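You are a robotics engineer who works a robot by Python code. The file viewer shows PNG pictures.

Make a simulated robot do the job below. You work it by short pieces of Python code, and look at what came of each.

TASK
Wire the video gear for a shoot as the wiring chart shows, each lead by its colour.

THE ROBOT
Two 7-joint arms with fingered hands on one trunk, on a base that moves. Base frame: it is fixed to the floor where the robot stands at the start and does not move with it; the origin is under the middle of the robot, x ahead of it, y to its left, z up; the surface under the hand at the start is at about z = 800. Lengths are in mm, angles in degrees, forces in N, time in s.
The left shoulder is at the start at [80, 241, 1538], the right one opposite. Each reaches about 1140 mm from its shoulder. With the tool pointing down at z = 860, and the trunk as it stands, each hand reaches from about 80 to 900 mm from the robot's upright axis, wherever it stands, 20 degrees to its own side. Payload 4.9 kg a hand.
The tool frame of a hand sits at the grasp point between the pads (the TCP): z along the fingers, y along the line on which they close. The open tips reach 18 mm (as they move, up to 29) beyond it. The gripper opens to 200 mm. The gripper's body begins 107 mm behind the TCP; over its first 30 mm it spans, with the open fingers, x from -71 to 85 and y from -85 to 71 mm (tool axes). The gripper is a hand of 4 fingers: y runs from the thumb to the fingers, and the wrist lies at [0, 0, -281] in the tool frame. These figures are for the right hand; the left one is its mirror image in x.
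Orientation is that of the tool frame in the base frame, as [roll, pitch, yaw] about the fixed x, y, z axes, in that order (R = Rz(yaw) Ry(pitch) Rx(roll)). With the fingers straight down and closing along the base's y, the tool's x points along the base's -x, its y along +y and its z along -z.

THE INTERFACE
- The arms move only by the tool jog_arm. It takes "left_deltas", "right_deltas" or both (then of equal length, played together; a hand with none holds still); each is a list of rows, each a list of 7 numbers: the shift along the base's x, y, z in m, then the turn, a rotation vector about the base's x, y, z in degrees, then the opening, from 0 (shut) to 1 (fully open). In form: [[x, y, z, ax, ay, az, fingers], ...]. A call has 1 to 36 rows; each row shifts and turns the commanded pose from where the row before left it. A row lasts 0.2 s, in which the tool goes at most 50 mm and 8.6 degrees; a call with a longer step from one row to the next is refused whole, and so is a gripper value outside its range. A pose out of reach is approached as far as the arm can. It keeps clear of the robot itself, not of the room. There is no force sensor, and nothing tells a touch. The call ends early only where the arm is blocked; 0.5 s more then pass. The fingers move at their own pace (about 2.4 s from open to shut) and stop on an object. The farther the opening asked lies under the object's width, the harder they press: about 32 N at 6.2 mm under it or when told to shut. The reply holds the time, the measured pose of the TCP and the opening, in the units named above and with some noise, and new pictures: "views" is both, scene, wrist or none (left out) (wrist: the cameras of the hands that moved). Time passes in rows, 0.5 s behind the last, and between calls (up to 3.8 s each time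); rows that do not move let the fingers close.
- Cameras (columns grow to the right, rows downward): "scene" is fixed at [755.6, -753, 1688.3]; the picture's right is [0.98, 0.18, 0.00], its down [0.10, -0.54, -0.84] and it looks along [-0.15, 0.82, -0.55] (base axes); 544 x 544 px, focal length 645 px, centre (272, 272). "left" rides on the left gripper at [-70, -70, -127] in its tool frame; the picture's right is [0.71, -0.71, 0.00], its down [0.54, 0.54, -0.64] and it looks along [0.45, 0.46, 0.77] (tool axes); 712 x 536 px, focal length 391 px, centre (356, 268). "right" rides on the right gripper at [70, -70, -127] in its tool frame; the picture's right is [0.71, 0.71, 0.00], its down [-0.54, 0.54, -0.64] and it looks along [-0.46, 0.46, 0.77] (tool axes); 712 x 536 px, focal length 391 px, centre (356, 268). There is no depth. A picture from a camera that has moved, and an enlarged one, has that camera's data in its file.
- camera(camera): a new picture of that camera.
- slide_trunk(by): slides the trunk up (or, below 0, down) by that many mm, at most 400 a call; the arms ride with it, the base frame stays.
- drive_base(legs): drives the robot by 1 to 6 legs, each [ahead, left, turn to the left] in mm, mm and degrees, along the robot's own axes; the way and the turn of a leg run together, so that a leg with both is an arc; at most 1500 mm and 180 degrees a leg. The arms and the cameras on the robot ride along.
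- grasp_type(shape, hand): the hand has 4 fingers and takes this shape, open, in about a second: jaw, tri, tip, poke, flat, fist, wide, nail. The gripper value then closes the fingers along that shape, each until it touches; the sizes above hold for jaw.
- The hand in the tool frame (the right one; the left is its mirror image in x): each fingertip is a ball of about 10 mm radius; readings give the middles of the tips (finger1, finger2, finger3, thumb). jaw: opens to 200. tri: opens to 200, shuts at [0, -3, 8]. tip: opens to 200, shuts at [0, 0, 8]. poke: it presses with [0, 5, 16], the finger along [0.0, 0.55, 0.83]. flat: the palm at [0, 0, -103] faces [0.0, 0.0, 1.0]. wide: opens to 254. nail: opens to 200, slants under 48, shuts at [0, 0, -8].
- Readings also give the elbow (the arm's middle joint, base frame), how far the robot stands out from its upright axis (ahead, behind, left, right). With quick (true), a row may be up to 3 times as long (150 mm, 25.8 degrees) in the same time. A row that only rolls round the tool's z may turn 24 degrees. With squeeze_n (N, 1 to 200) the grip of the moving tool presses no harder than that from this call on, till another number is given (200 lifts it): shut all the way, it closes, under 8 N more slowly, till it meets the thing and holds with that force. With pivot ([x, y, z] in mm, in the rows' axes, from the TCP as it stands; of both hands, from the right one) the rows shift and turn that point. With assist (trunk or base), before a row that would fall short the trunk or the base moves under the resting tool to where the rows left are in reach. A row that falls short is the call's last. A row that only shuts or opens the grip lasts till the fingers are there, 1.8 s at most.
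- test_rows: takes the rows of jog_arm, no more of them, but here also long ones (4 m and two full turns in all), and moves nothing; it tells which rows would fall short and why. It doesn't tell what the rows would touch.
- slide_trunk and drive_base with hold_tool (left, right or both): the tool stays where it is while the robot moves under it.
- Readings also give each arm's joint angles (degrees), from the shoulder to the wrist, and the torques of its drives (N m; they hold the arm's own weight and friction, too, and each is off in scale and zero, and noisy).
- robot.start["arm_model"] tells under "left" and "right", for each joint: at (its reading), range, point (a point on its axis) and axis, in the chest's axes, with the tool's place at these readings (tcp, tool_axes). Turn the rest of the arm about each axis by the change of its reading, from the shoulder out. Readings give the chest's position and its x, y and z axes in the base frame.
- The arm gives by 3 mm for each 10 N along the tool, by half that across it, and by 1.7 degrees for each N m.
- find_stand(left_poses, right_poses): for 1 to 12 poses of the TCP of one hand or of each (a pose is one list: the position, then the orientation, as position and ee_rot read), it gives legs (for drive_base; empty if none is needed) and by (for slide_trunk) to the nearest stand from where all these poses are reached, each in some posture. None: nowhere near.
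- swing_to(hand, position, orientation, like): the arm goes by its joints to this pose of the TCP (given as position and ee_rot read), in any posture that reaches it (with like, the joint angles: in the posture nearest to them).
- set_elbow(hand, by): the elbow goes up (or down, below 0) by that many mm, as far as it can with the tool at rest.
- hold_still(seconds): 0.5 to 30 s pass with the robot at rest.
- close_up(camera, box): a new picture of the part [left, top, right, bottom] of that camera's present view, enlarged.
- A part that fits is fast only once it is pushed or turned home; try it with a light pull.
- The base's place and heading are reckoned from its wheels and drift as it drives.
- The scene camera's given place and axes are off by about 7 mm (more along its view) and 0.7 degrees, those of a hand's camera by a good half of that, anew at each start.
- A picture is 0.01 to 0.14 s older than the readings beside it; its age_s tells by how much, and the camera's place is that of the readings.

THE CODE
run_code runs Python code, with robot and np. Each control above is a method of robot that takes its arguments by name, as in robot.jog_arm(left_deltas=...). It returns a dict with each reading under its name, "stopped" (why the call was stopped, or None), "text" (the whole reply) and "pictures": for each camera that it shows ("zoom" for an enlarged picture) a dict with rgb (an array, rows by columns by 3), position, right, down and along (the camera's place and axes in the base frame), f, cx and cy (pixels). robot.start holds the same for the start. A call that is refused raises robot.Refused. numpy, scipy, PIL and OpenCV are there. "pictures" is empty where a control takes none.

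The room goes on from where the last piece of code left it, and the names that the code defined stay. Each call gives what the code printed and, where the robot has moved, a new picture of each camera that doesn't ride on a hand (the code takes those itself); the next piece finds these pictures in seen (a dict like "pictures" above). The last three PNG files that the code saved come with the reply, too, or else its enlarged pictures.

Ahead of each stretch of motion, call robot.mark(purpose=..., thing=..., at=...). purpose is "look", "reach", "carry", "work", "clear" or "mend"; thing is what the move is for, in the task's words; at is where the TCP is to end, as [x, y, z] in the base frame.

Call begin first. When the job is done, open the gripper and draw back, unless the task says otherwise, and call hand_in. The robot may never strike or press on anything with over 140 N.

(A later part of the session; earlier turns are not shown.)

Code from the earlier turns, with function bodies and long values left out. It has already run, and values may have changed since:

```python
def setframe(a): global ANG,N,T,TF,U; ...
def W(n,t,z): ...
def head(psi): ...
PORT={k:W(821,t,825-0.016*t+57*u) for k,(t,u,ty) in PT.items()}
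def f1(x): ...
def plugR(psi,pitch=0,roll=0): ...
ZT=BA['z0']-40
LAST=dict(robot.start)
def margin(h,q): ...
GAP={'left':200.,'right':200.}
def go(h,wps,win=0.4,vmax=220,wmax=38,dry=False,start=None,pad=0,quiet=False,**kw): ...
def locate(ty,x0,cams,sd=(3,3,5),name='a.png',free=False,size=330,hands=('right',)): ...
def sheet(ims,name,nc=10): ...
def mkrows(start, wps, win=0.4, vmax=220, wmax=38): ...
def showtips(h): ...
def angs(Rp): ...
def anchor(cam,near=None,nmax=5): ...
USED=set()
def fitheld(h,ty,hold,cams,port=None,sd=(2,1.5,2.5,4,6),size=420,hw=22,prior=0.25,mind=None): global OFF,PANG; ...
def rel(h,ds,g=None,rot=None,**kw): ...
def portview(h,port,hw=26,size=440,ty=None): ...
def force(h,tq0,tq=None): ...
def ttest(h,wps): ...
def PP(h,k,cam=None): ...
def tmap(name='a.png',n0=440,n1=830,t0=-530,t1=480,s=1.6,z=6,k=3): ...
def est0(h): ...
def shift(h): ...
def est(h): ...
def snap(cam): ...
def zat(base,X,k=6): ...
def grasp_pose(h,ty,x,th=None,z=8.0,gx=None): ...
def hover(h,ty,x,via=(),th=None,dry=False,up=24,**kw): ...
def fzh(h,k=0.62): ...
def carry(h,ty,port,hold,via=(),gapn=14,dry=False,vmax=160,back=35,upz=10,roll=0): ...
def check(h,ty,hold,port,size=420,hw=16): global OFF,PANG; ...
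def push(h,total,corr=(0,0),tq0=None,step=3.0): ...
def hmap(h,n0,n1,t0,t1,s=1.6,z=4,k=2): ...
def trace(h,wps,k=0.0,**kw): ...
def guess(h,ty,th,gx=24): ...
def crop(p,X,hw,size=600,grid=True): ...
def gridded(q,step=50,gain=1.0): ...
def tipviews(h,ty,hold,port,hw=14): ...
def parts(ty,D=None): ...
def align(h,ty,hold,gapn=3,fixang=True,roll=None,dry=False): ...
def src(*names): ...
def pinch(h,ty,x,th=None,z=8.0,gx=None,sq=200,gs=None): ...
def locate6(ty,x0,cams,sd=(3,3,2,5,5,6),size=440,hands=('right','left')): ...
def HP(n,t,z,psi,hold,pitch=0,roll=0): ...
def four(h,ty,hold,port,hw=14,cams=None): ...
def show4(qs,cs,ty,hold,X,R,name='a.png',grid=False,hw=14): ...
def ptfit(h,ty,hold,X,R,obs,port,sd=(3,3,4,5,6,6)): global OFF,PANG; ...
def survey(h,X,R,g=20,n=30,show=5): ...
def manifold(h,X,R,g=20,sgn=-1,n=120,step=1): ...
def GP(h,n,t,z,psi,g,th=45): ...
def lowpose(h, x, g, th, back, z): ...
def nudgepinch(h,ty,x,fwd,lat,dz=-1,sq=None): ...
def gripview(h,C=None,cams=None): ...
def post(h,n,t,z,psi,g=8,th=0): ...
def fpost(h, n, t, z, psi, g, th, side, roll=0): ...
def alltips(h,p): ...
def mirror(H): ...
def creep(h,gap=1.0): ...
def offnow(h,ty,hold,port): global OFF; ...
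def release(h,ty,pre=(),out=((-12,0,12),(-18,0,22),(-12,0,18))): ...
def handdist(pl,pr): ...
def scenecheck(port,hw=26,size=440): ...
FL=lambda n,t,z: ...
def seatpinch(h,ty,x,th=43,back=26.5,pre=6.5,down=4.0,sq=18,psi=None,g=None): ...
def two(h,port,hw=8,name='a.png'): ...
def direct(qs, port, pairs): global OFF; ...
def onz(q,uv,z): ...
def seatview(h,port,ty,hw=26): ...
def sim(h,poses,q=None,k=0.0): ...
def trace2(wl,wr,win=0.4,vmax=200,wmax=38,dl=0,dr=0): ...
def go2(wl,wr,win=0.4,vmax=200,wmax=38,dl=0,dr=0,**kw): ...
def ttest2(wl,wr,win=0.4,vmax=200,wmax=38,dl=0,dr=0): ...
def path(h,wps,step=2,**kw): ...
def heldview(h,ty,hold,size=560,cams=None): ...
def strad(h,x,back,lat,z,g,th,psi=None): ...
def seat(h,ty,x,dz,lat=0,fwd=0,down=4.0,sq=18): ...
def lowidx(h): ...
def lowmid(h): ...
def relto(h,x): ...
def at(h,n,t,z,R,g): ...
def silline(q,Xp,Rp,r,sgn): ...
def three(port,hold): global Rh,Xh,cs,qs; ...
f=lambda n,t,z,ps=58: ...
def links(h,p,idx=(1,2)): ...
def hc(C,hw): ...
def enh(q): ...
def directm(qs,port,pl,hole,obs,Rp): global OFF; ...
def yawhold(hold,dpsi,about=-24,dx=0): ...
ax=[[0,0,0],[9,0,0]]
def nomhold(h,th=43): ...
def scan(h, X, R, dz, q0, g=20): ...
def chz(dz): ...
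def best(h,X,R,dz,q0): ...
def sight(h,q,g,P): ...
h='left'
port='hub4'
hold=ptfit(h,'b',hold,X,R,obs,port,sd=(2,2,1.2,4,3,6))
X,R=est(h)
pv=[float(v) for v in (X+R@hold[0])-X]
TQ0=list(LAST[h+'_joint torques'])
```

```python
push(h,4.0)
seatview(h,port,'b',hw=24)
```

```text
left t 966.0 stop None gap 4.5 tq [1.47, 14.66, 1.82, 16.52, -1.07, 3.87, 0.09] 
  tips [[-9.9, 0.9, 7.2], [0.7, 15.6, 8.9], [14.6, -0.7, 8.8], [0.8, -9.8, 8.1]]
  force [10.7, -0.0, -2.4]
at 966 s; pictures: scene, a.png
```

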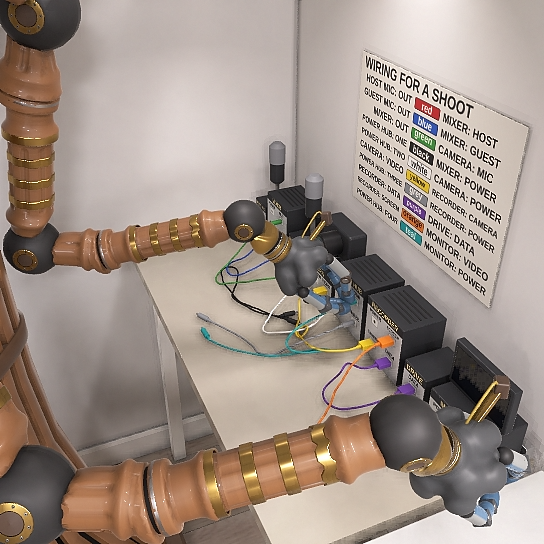

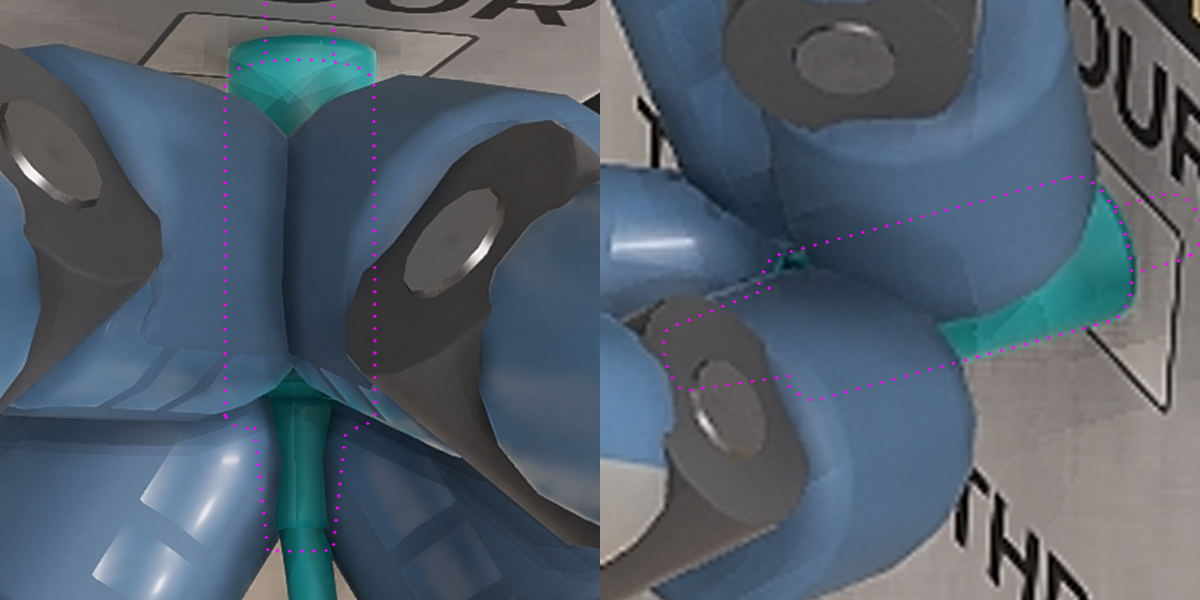

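```python
robot.mark(purpose='clear',thing='teal lead plug',at=f1(est(h)[0]-N*40+U*60))
rel(h,[[-3,0,0,0,0,0,6],[-2,0,0,0,0,0,27],[-1,0,0,0,0,0,27],[-1,0.5,2,0,0,0,27],[-3,2,8,0,0,0,27],[-10,5,20,0,0,0,27],[-14,6,22,0,0,0,27],[-8,4,12,0,0,0,27]])
USED.add(port)
sheet(portview(h,port,hw=24),'a.png')
b=snap('scene');p=zat(b,W(700,-100,ZT+30),4)
sheet([p['rgb'],snap('left')['rgb']],'b.png')
```

```text
left t 968.1 stop None gap 25.4 tq [-0.12, 4.33, -2.0, 15.85, 0.12, 1.72, 0.09] 
  tips [[-23.5, -0.5, 9.3], [-0.1, 23.6, 9.6], [23.0, 0.2, 8.3], [-0.4, -23.5, 8.3]]
at 968 s; pictures: scene, a.png, b.png
```

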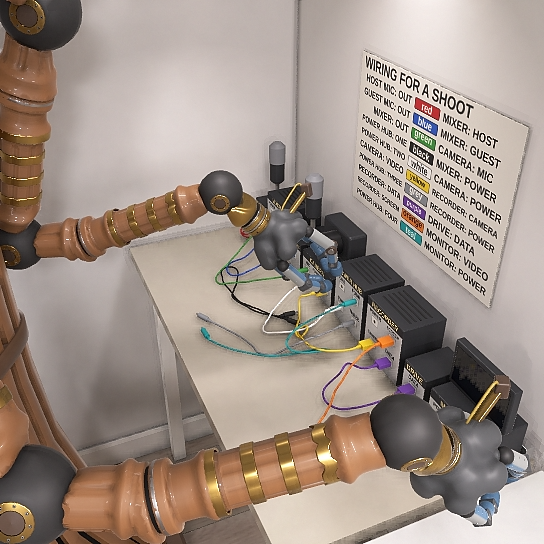

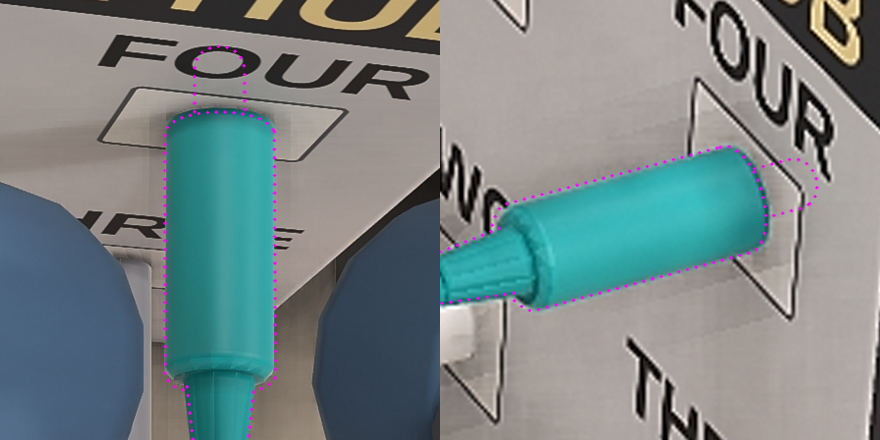

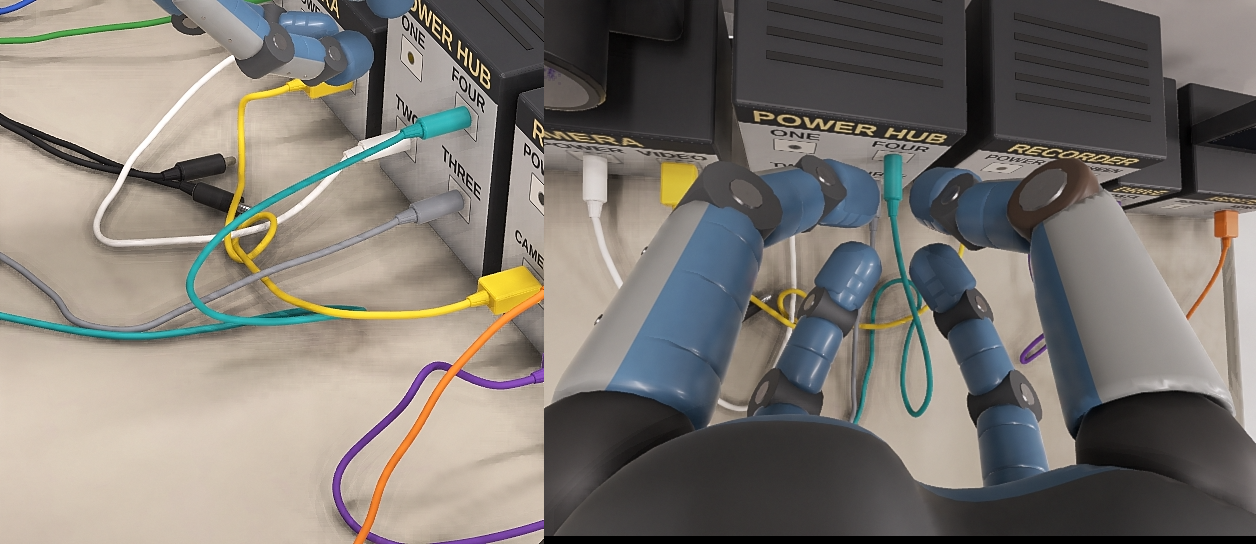

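```python
xB,ims=locate('b',(519,50,92),['scene'],size=450,name=None,hands=())
xG,ims2=locate('b',(528,106,115),['scene'],size=450,name=None,hands=())
sheet(ims+ims2,'a.png')
wl=[GP('left',725,60,175,-5,27,43)+(200,),GP('left',725,270,170,-5,27,43)+(200,)]
wr=[GP('right',600,-380,150,45,29,43)+(200,),GP('right',525,-60,90,88,29,43)+(170,),lowpose('right',xB,29,43,30,40)+(80,)]
trace2(wl,wr);ttest2(wl,wr)
```

```text
plug [518.9, 50.3, 91.9] 0.8
plug [527.9, 105.9, 116.3] 0.56
25 rows ( 11 25 ) dist [403, 402, 399, 394, 388, 385, 382, 381, 333, 283, 257, 234, 214] (211, 'palm', 'camera') clear (49, 'finger', 'rec/hub') (108, 'finger', 'cabinet')
  left err 0 margin 7 q [ 10. -25.  47. 131.  33. -71. 117.] elbow [ 157.  183. 1073.] max elbow t 183
  right err 0 margin 25 q [  8.  19. -76.  89.  56. -72.  73.] elbow [ 176. -387. 1071.] max elbow t -372
  ['every row is in reach'] ['every row is in reach']
['every row is in reach']
at 968 s; pictures: scene, a.png
```

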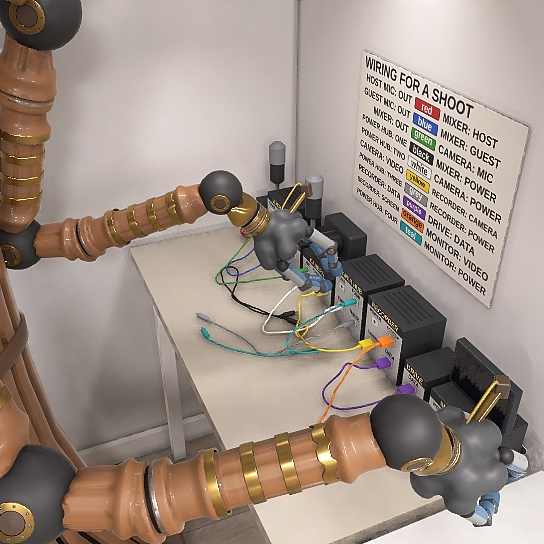

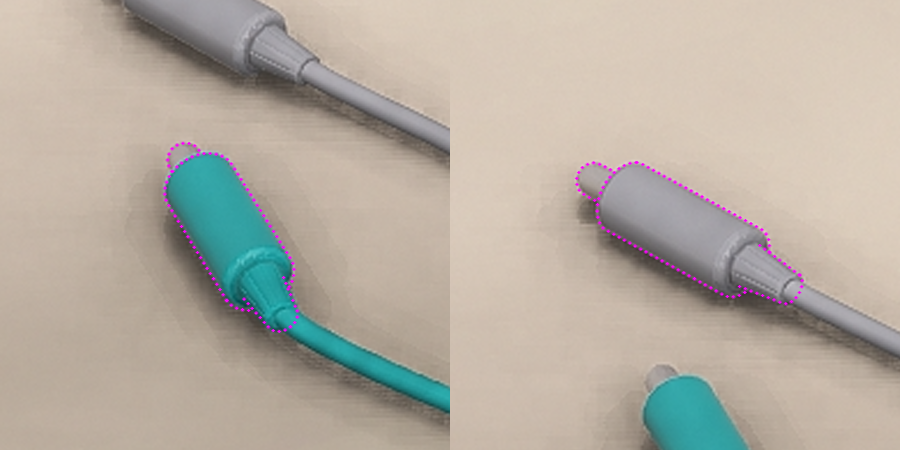

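```python
robot.mark(purpose='reach',thing='teal lead plug',at=f1(wr[-1][0]))
go2(wl,wr)
h='right'
x,ims=locate('b',xB,['right'],size=500,name=None)
print(relto(h,x))
X,R=est(h);im=zat(snap(h),X+R@lowmid(h),1.8)['rgb']
sheet(ims+[np.clip(im*1.2,0,255)],'a.png')
```

```text
left t 974.3 stop None gap 25.4 q [ 10. -27.  47. 132.  34. -70. 118.] elb [ 154.  187. 1078.] tq [-1.06, -1.45, 2.98, 14.14, 0.58, 1.6, 0.11]
   err [-1.2, 0.8, 3.2]
right t 974.3 stop None gap 29.3 q [  9.  19. -77.  91.  55. -73.  74.] elb [ 174. -386. 1070.] tq [0.36, 14.51, 4.26, 18.24, 1.95, 0.59, 0.03]
   err [-1.6, 2.0, 2.3]
plug [519.4, 50.5, 92.0] 0.85
[[-28.3, -14.5, 43.0], [-28.0, 20.4, 41.9]]
at 974 s; pictures: scene, a.png
```

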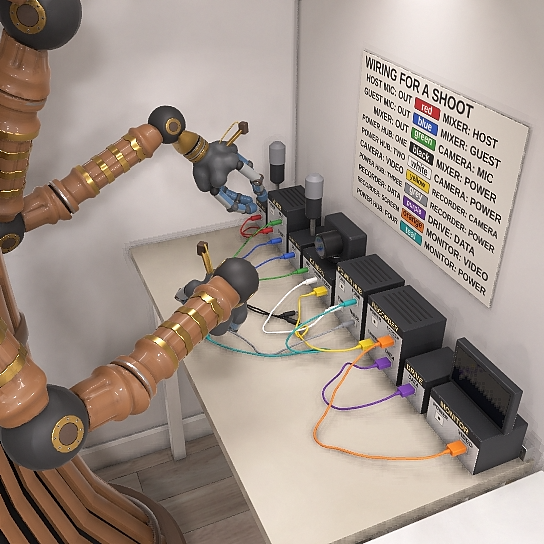

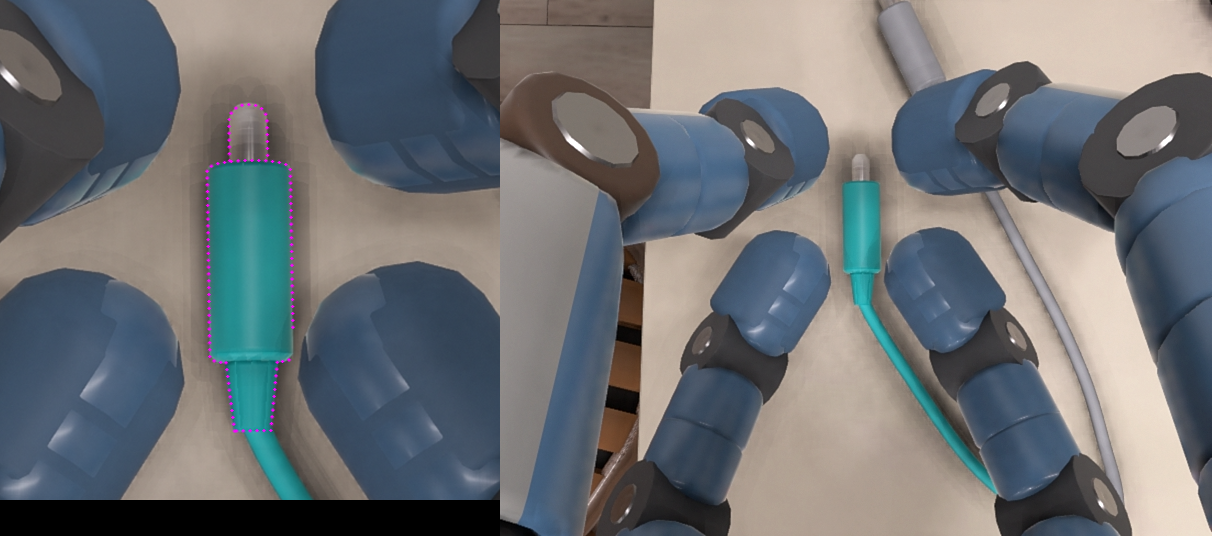

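```python
xt=x.copy()
robot.mark(purpose='reach',thing='teal lead plug',at=f1(lowpose(h,xt,29,43,25.5,6)[0]))
ims=seatpinch(h,'b',xt,43,back=26,psi=92,g=29)
X,R=est(h);m=np.mean(relto(h,xt),0)
Xp=W(xt[0],xt[1],ZT+6)+4*head(xt[2])+m[1]*np.cross(U,head(xt[2]));Rp=plugR(92)
hold=(R.T@(Xp-X),R.T@Rp);g=GAP[h]
robot.mark(purpose='carry',thing='teal lead plug',at=f1(X+U*55))
go(h,[(X+U*15,R,g,40),(X+U*55-T*20,R,g,80)],win=0.2,quiet=True)
showtips(h)
heldview(h,'b',hold,cams=(h,))
```

```text
down [[-26.2, -16.9, 9.6], [-25.3, 15.5, 11.2]] [-0.18, 14.43, 2.93, 15.13, 0.65, 0.33, 0.03]
right t 976.8 stop None gap 19.4 tq [1.02, 14.72, 4.03, 18.4, 2.0, 0.56, 0.0] 
  tips [[9.2, -0.5, 2.5], [3.8, 13.0, 5.3], [-11.6, -2.6, 5.7], [-0.7, -11.8, 3.7]]
  shut [[-20.1, -13.1, 11.6], [-19.8, 8.8, 11.4]]
  tips [[9.2, -0.5, 2.5], [3.8, 13.0, 5.3], [-11.6, -2.6, 5.7], [-0.7, -11.8, 3.7]] 
  in table frame [[527.7, 18.6, 77.0], [533.7, 11.0, 65.9], [511.8, 10.5, 65.6], [512.6, 19.6, 76.8]]
at 982 s; pictures: scene, a.png
```

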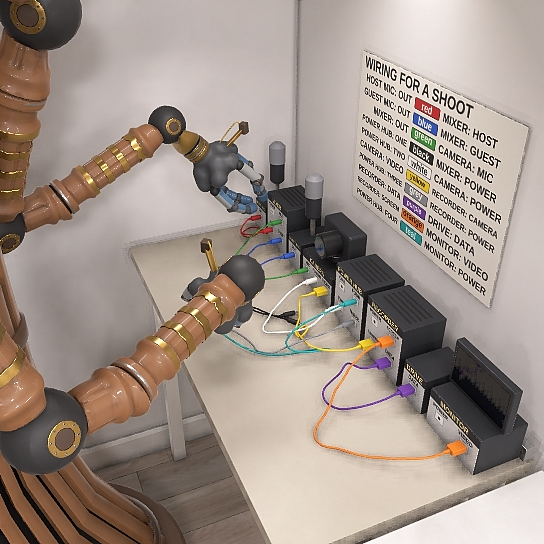

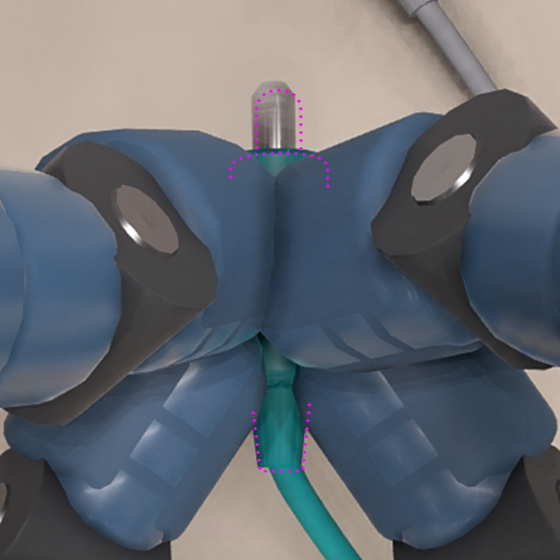

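```python
hold=(hold[0]+hold[1][:,1]*0.5+hold[1][:,0]*0.8,hold[1]);port='mon_power';P=PORT[port]@TF;print(f1(P))
wps=[HP(520,-180,90,70,hold)+(g,180),HP(545,-380,95,35,hold)+(g,180),HP(690,-406,80,8,hold,0,-10)+(g,160),HP(760,P[1],48,0,hold,-1,-19)+(g,110),HP(793,P[1],40,0,hold,-1.5,-19)+(g,60)]
trace(h,wps);path(h,wps,step=3)
```

```text
[814.6, -406.1, 839.7]
25 rows; q [  97.  -28. -102.   82.  -21.  -44.   98.] err 0 elbow t [-391, -387, -336, -246, -229, -218, -218, -216, -219, -229, -193, -173, -169] clear (24, 'finger', 'row')
   ['every row is in reach']
[ 11.  20. -76.  92.  57. -75.  72.] 0 elb [ 172. -391. 1070.] wr [ 529. -180. 1079.] (231, 'palm', 'rec/hub')
[ 30.  11. -80.  99.  50. -83.  69.] 0 elb [ 108. -371. 1050.] wr [ 502. -248. 1088.] (249, 'palm', 'rec/hub')
[ 50.  -9. -71. 107.  35. -99.  55.] 0 elb [  63. -246. 1045.] wr [ 462. -345. 1103.] (260, 'finger', 'rec/hub')
[  53.  -14.  -59.  111.   32. -100.   54.] 0 elb [  62. -222. 1049.] wr [ 417. -427. 1110.] (200, 'palm', 'cabinet')
[ 59. -15. -54. 113.  30. -95.  60.] 0 elb [  69. -218. 1050.] wr [ 377. -489. 1113.] (136, 'finger', 'cabinet')
[ 62. -15. -63. 111.  21. -77.  74.] 0 elb [  77. -215. 1051.] wr [ 411. -455. 1107.] (118, 'finger', 'cabinet')
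[ 75. -13. -87. 102.   2. -59.  96.] 0 elb [ 101. -229. 1052.] wr [ 483. -388. 1089.] (116, 'finger', 'row')
[ 89. -23. -98.  90. -16. -48.  99.] 0 elb [ 162. -179. 1079.] wr [ 544. -340. 1061.] (60, 'finger', 'row')
[  97.  -28. -102.   83.  -20.  -44.   98.] 0 elb [ 201. -169. 1097.] wr [ 579. -335. 1053.] (27, 'finger', 'row')
['every row is in reach'] 25
at 986 s; pictures: scene
```

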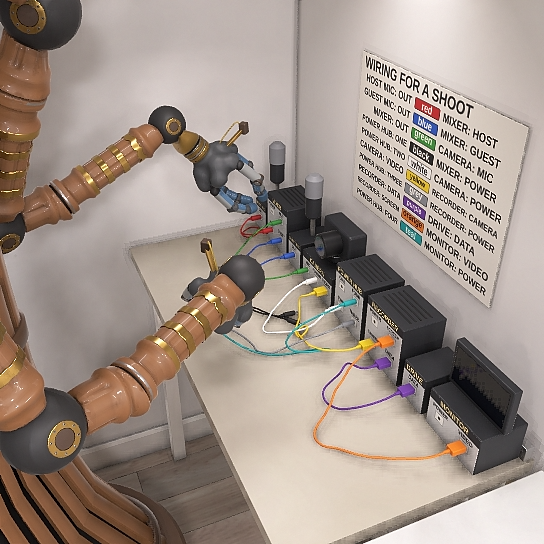

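```python
tail=[HP(690,-406,80,6,hold,0,-8)+(g,160),HP(760,P[1],48,0,hold,-1,-17)+(g,110),HP(793,P[1],40,0,hold,-1.5,-17)+(g,60)]
for a,b_ in (((530,-100,90,45),(560,-370,95,12)),((560,-120,90,50),(600,-370,95,15)),((540,-60,90,50),(560,-330,95,10)),((600,-150,110,80),(620,-380,95,35))):
    wps=[HP(*a,hold)+(g,180),HP(*b_,hold)+(g,180)]+tail
    rows,poses=mkrows(est(h)+(GAP[h],),wps)
    for k in (0,0.05):
        s=sim(h,poses,k=k);print(a,b_,k,s[-1][0].round(),'minj2',round(min(x[0][1] for x in s)),'margin',round(min(margin(h,x[0]) for x in s)))
```

```text
(530, -100, 90, 45) (560, -370, 95, 12) 0 [  97.  -30. -100.   82.  -19.  -45.   95.] minj2 -33 margin 10
(530, -100, 90, 45) (560, -370, 95, 12) 0.05 [ 97. -31. -98.  82. -19. -44.  93.] minj2 -32 margin 10
(560, -120, 90, 50) (600, -370, 95, 15) 0 [ 19.  25. -71.  82.  -5. -55. 153.] minj2 -21 margin 19
(560, -120, 90, 50) (600, -370, 95, 15) 0.05 [ 14.  20. -61.  82.  -7. -55. 147.] minj2 -20 margin 24
(540, -60, 90, 50) (560, -330, 95, 10) 0 [ 19.  25. -71.  82.  -5. -55. 153.] minj2 -30 margin 19
(540, -60, 90, 50) (560, -330, 95, 10) 0.05 [ 14.  20. -60.  82.  -7. -55. 147.] minj2 -28 margin 24
(600, -150, 110, 80) (620, -380, 95, 35) 0 [ 19.  24. -70.  82.  -6. -55. 153.] minj2 -3 margin 19
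(600, -150, 110, 80) (620, -380, 95, 35) 0.05 [ 15.  21. -61.  82.  -7. -55. 147.] minj2 -3 margin 24
at 989 s; pictures: none, as the robot has not moved
```

```python
extra=[HP(815,P[1],40,0,hold,-1.5,-17)+(g,60),HP(755,P[1]-20,90,0,hold,-1.5,-10)+(g,200),HP(815,-476,40,0,hold,0,0)+(g,200)]
for a,b_ in (((560,-120,90,50),(590,-370,95,15)),((600,-150,110,80),(620,-380,95,35)),((590,-130,110,85),(570,-400,95,25))):
    wps=[HP(*a,hold)+(g,180),HP(*b_,hold)+(g,180)]+tail
    rows,poses=mkrows(est(h)+(GAP[h],),wps+extra)
    r=robot.test_rows(right_deltas=rows[:36]);print(len(rows),[x[:400] for x in r['text'].split('\n') if 'fingertips' not in x],[k for k in r.keys()])
    s=sim(h,poses,k=0.05);print(s[-1][0].round(),[round(x[0][1]) for x in s[::2]])
```

```text
30 ['every row is in reach'] ['stopped', 'text', 'every row is in reach', 'right fingertips at the last pose, as now bent (base frame)', 'pictures']
[ 17.  24. -50.  75.  20. -48. 132.] [20, 14, -9, -18, -21, -21, -20, -16, -5, 10, 17, 20, 22, 17, 20, 24]
31 ['every row is in reach'] ['stopped', 'text', 'every row is in reach', 'right fingertips at the last pose, as now bent (base frame)', 'pictures']
[ 17.  24. -50.  75.  20. -48. 132.] [20, 19, 20, 22, 19, 12, 5, -1, -3, 6, 15, 19, 22, 21, 17, 23]
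32 ['every row is in reach'] ['stopped', 'text', 'every row is in reach', 'right fingertips at the last pose, as now bent (base frame)', 'pictures']
[107. -35. -93.  82.  -1. -53.  79.] [20, 20, 22, 24, 17, 2, -13, -17, -17, -16, -20, -27, -31, -34, -33, -35, -35]
at 993 s; pictures: scene
```

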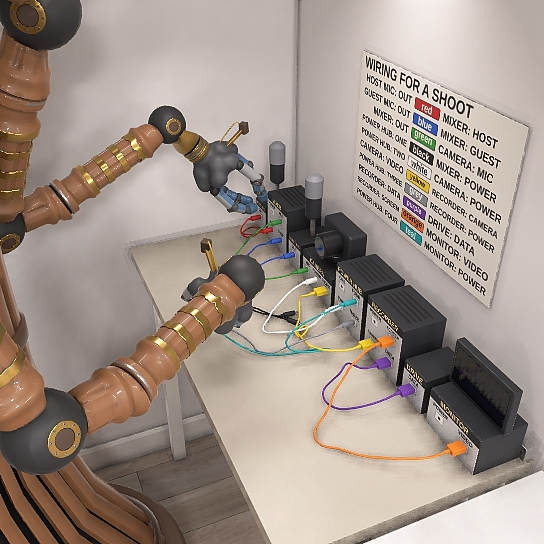

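```python
wps=[HP(560,-120,90,50,hold)+(g,180),HP(590,-370,95,15,hold)+(g,180)]+tail
robot.mark(purpose='carry',thing='teal lead plug',at=f1(wps[-1][0]))
go(h,wps)
tmap('b.png',440,830,-520,300,s=1.9)
qs,cs,X,R=four(h,'b',hold,port)
show4(qs,cs,'b',hold,X,R,grid=True)
```

```text
right t 1000.6 stop None gap 19.3 q [-10.  13. -25.  84. -12. -54. 134.] elb [ 165. -349. 1060.] tq [0.79, 24.87, 1.22, 20.25, -0.5, 1.16, 0.01]
  err [-0.0, 0.4, 0.8] [-0.1 -0.1 -0.1]
at 1008 s; pictures: scene, b.png, a.png
```

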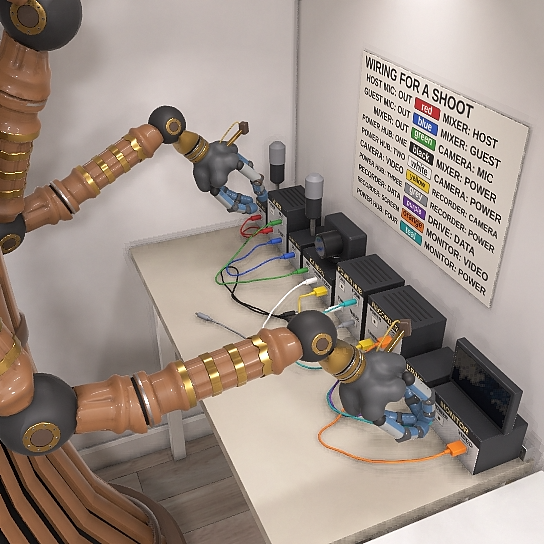

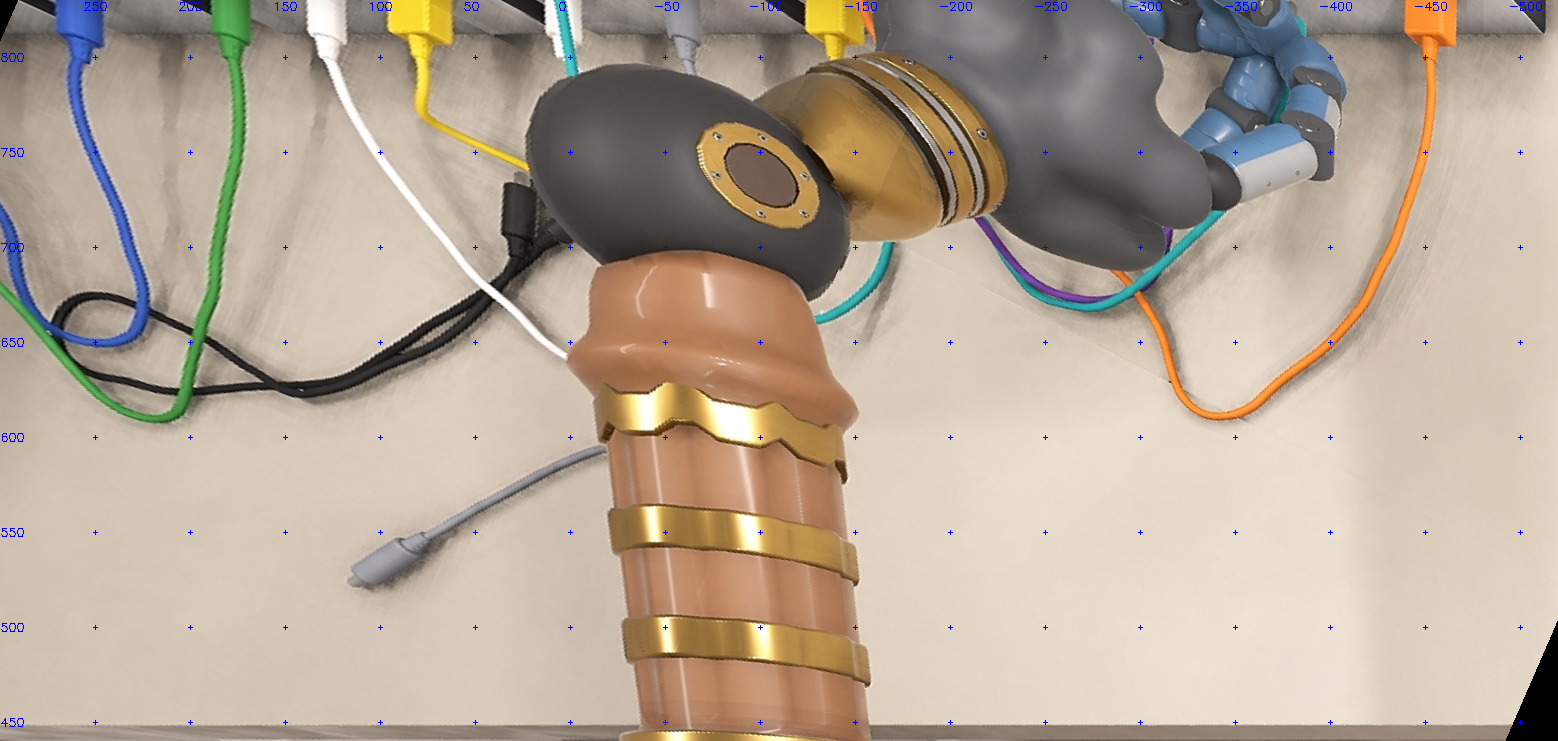

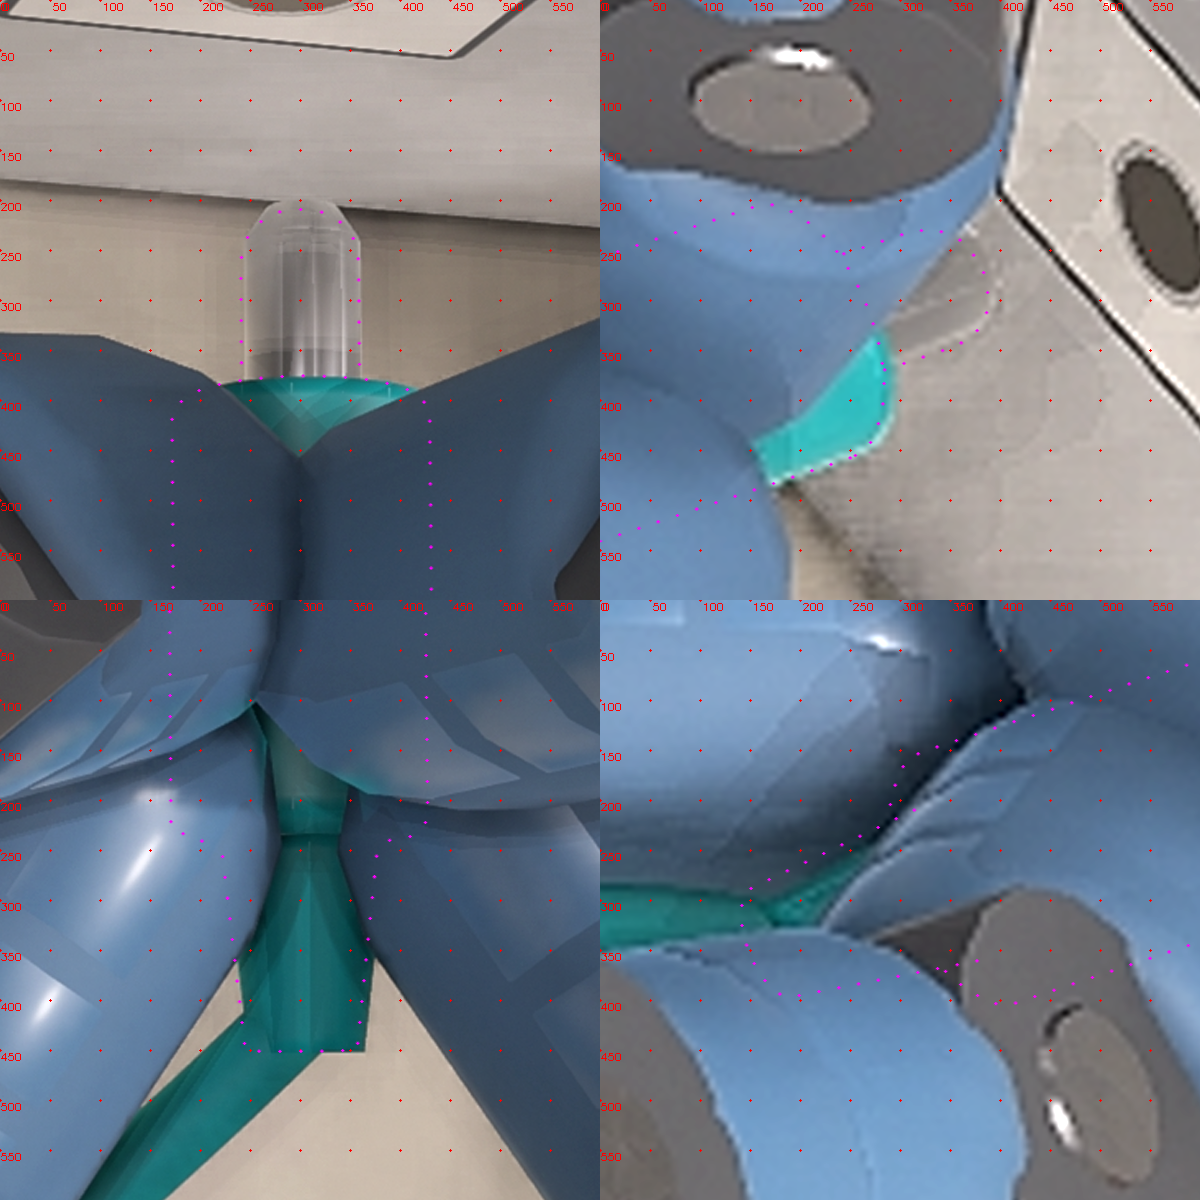

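```python
obs=[(qs[0],(6.25,0,0),(303,258),3),(qs[0],ax,(303,370),3),(qs[1],ax,(262,308),6),(qs[1],ax,(345,282),6),(qs[2],(-37.6,0,0),(306,450),5),(qs[3],[[-38,0,0],[-28,0,0]],(190,350),12)]
hold=ptfit(h,'b',hold,X,R,obs,port,sd=(2,2,1.2,4,3,6))
align(h,'b',hold,3,roll=-19)
offnow(h,'b',hold,port)
q2=two(h,port,8)
```

```text
x [0.4, -0.2, -0.2, 0.1, 1.1, 0.0] res [-0.1, 1.2, -0.3, 0.0, 0.6, -0.0, -3.4, 0.1] sd [0.2, 0.1, 0.4, 0.3, 0.9, 6.0] 
tip-port [-10.6, -0.1, 1.7] [0.3, -0.4, -17.1]
  off [-5.1 -0.3 -1.7] [-0.3, -0.3, -18.7] 0 q [-11.6, 13.8, -25.1, 81.7, -14.3, -53.2, 136.8]
at 1015 s; pictures: scene, a.png
```

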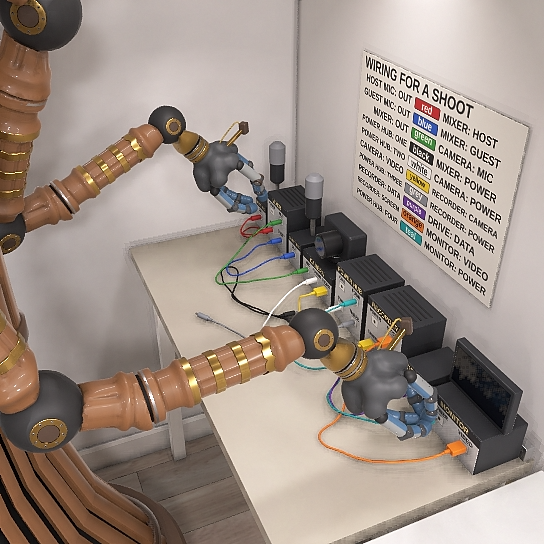

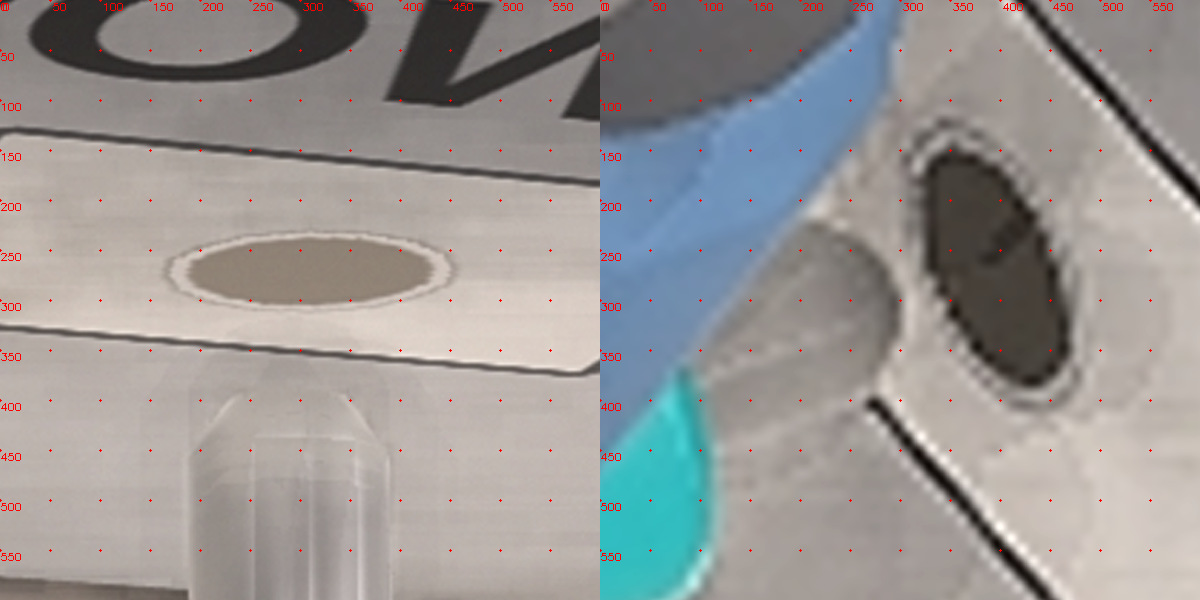

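```python
o=direct(q2,port,[((310,269),(290,385)),((397,267),(297,290))])
robot.mark(purpose='work',thing='teal lead plug into monitor power',at=f1(est(h)[0]+N*18))
TQ0=list(LAST[h+'_joint torques'])
push(h,-o[0]+9+5.5,corr=(-o[1],-o[2]))
seatview(h,port,'b',hw=22)
```

```text
tip-hole [-3.   0.5 -0.2] res [2.1, -4.7, -4.9, 2.0] sd/3px [0.1 0.1 0.1]
right t 1019.3 stop None gap 19.3 tq [-0.34, 32.52, 1.36, 22.09, -0.86, 2.37, 0.01] 
  tips [[9.1, 0.0, 2.0], [4.0, 14.2, 5.3], [-11.6, -2.6, 5.7], [0.3, -11.3, 4.1]]
  force [4.7, -0.0, 2.4]
at 1022 s; pictures: scene, a.png
```

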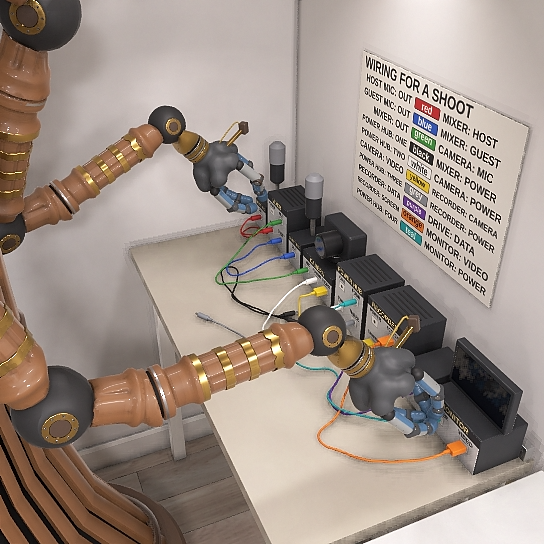

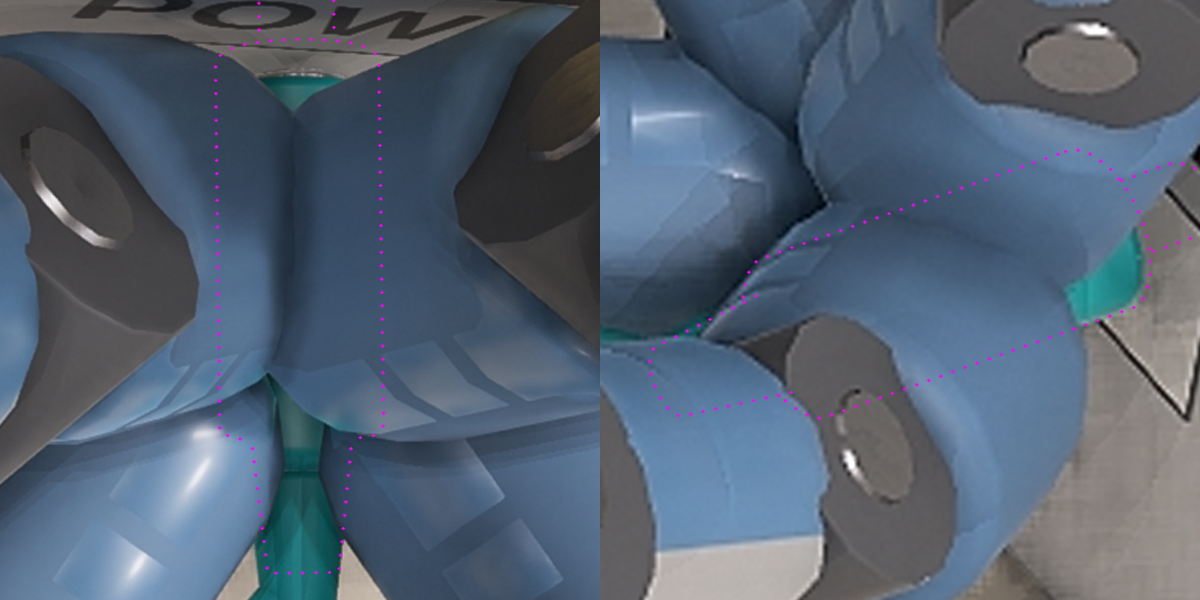

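```python
push(h,3.0)
seatview(h,port,'b',hw=22)
```

```text
right t 1024.8 stop None gap 19.3 tq [-0.45, 34.73, 1.7, 22.11, -0.81, 2.78, 0.04] 
  tips [[9.1, 0.0, 2.0], [4.0, 14.2, 5.3], [-11.6, -2.6, 5.7], [0.3, -11.3, 4.1]]
  force [7.4, -0.4, 1.7]
at 1028 s; pictures: scene, a.png
```

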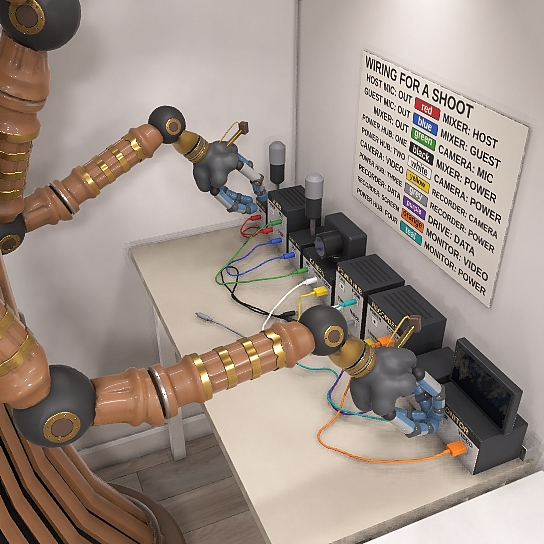

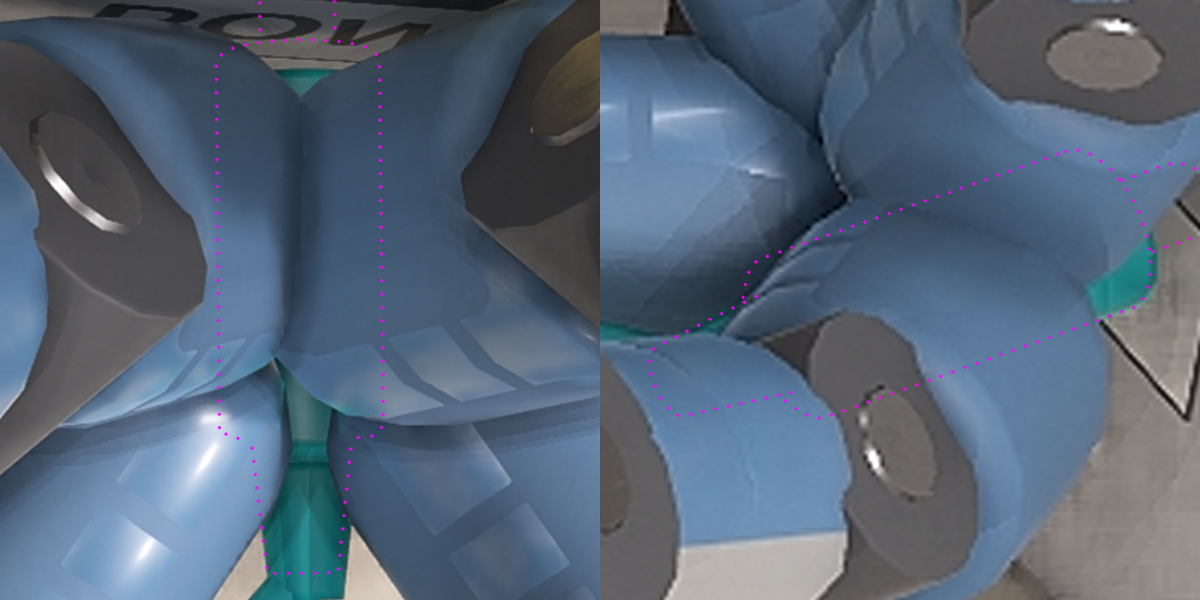

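```python
robot.mark(purpose='clear',thing='teal lead plug',at=f1(est(h)[0]-N*25+U*45))
rel(h,[[-3.5,0,0,0,0,0,6],[-2,0,1,0,0,0,29],[-1,0.3,2,0,0,0,29],[-1,0.6,3,0,0,0,29],[-3,2,9,0,0,0,29],[-8,2,16,0,0,0,29],[-8,-4,16,0,0,0,29]])
USED.add(port)
sheet(portview(h,port,hw=24)+portview(h,'mon_video',hw=24),'a.png')
```

```text
right t 1031.8 stop None gap 28.8 tq [0.13, 24.24, 0.91, 20.43, -0.77, 0.99, 0.06] 
  tips [[24.2, 1.4, 8.1], [0.1, 24.7, 7.9], [-24.8, -0.4, 7.7], [0.7, -24.7, 7.8]]
at 1032 s; pictures: scene, a.png
```

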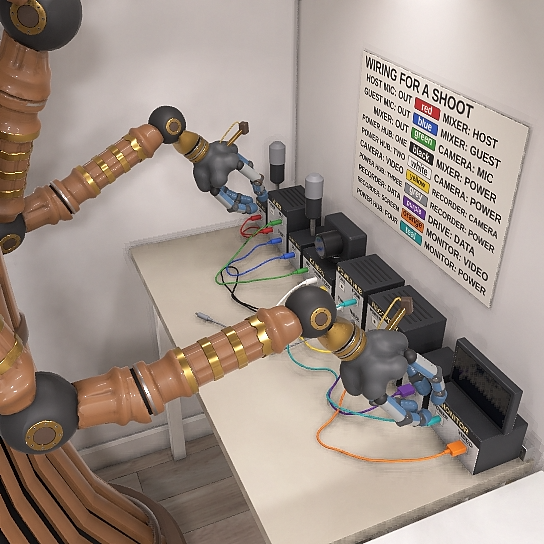

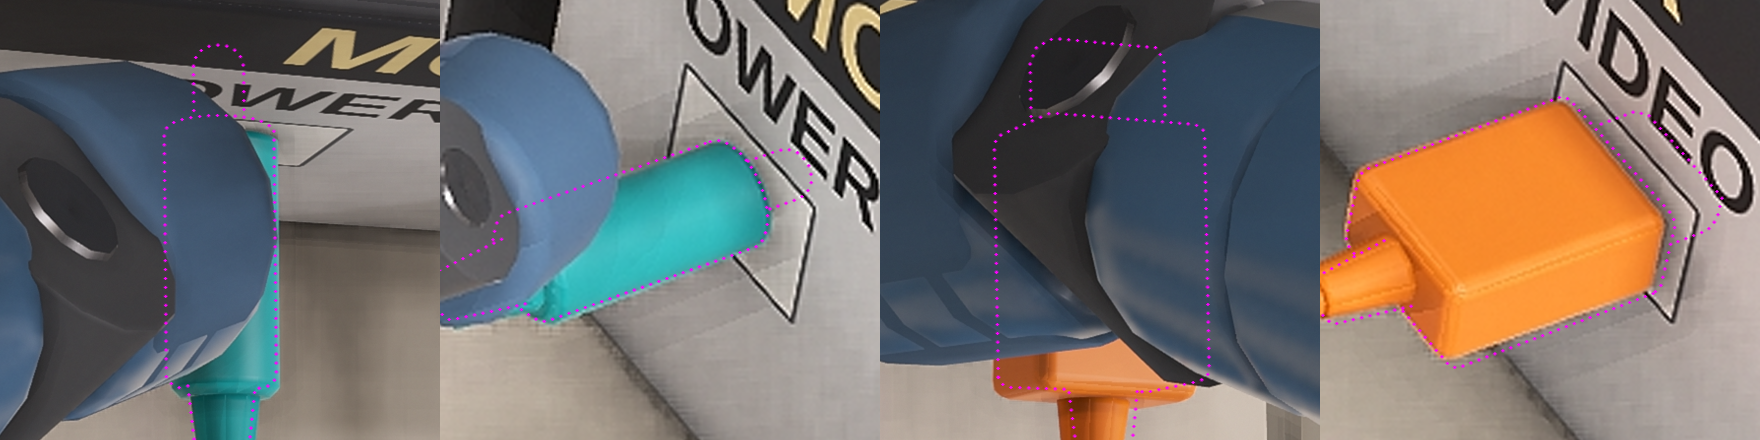

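```python
port='mon_video';P=PORT[port]@TF
wps=[GP(h,762,P[1]-0.8,80,0,22,43)+(120,),GP(h,765,P[1]-0.8,43,0,22,43)+(60,)]
trace(h,wps)
robot.mark(purpose='reach',thing='orange lead plug in monitor video',at=f1(wps[-1][0]))
go(h,wps,quiet=True);showtips(h)
seatview(h,port,'h',hw=32)
```

```text
9 rows; q [ -3.  16. -18.  80.  16. -53. 119.] err 0 elbow t [-348, -356, -374, -381, -381] clear (19, 'finger', 'row')
   ['every row is in reach']
  tips [[20.7, 0.0, 8.1], [0.2, 20.9, 8.4], [-21.2, 0.0, 8.0], [-0.4, -20.8, 7.7]] 
  in table frame [[784.2, -492.0, 63.7], [763.1, -492.4, 43.5], [762.6, -462.5, 43.3], [783.9, -462.4, 63.6]]
at 1034 s; pictures: scene, a.png
```

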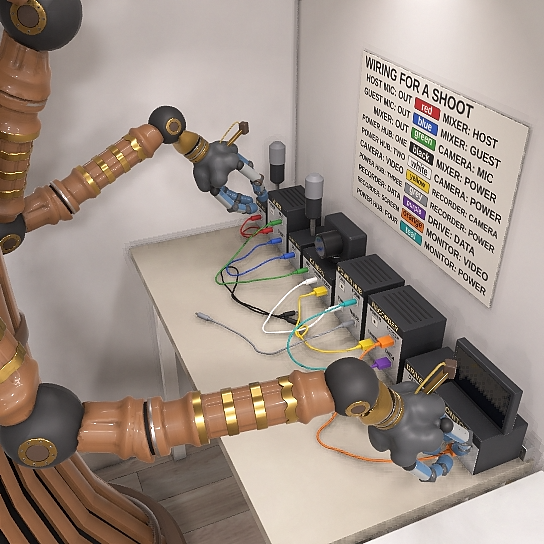

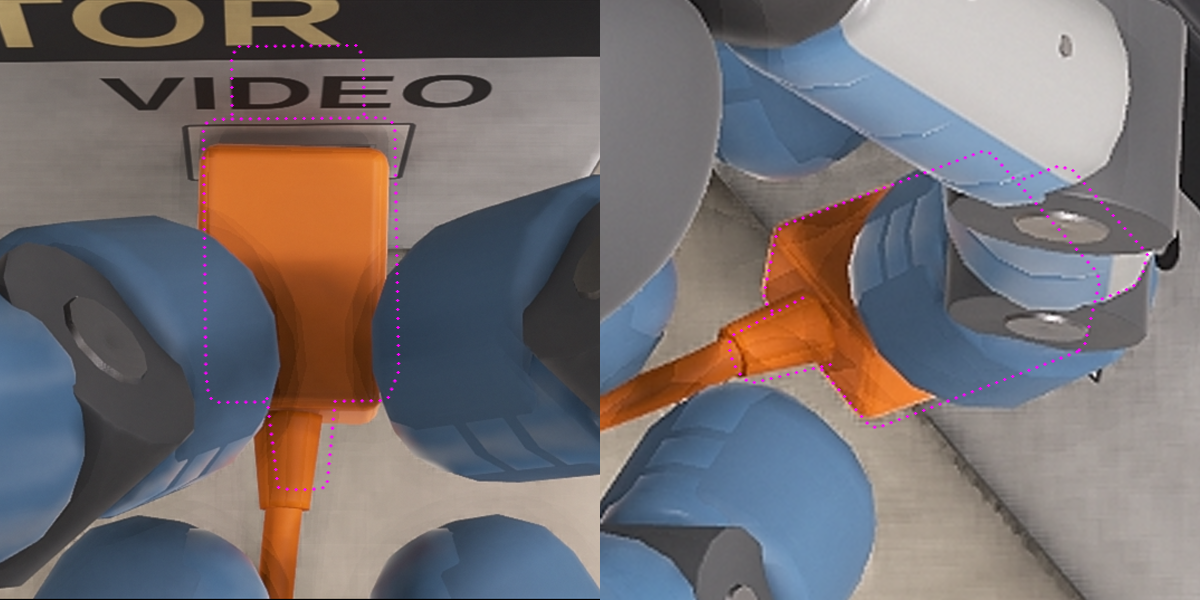

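```python
robot.mark(purpose='work',thing='orange lead plug into monitor video',at=f1(est(h)[0]+N*15))
rel(h,[[2,2.6,-3.5,0,0,0,22],[3,0,-0.5,0,0,0,13],[1,0,0,0,0,0,13]])
TQ0=list(LAST[h+'_joint torques'])
push(h,10.0);showtips(h)
seatview(h,port,'h',hw=28)
```

```text
right t 1035.0 stop None gap 16.8 tq [0.26, 29.24, 0.79, 22.5, 0.86, 1.6, 0.02] 
  tips [[10.0, 0.7, 3.4], [0.2, 11.0, 4.7], [-10.0, -1.2, 3.4], [0.2, -10.8, 5.5]]
right t 1036.3 stop None gap 16.0 tq [-4.23, 39.75, -0.43, 25.95, 2.11, 4.07, 0.05] 
  tips [[9.4, 0.8, 2.9], [-0.9, 12.2, 5.2], [-12.2, 0.4, 5.3], [-0.4, -11.3, 4.4]]
  force [9.7, 2.7, 3.9]
  tips [[9.4, 0.8, 2.9], [-0.9, 12.2, 5.2], [-12.2, 0.4, 5.3], [-0.4, -11.3, 4.4]] 
  in table frame [[783.3, -482.4, 57.9], [773.5, -483.2, 45.9], [773.9, -466.9, 45.9], [785.5, -467.0, 57.8]]
at 1036 s; pictures: scene, a.png
```

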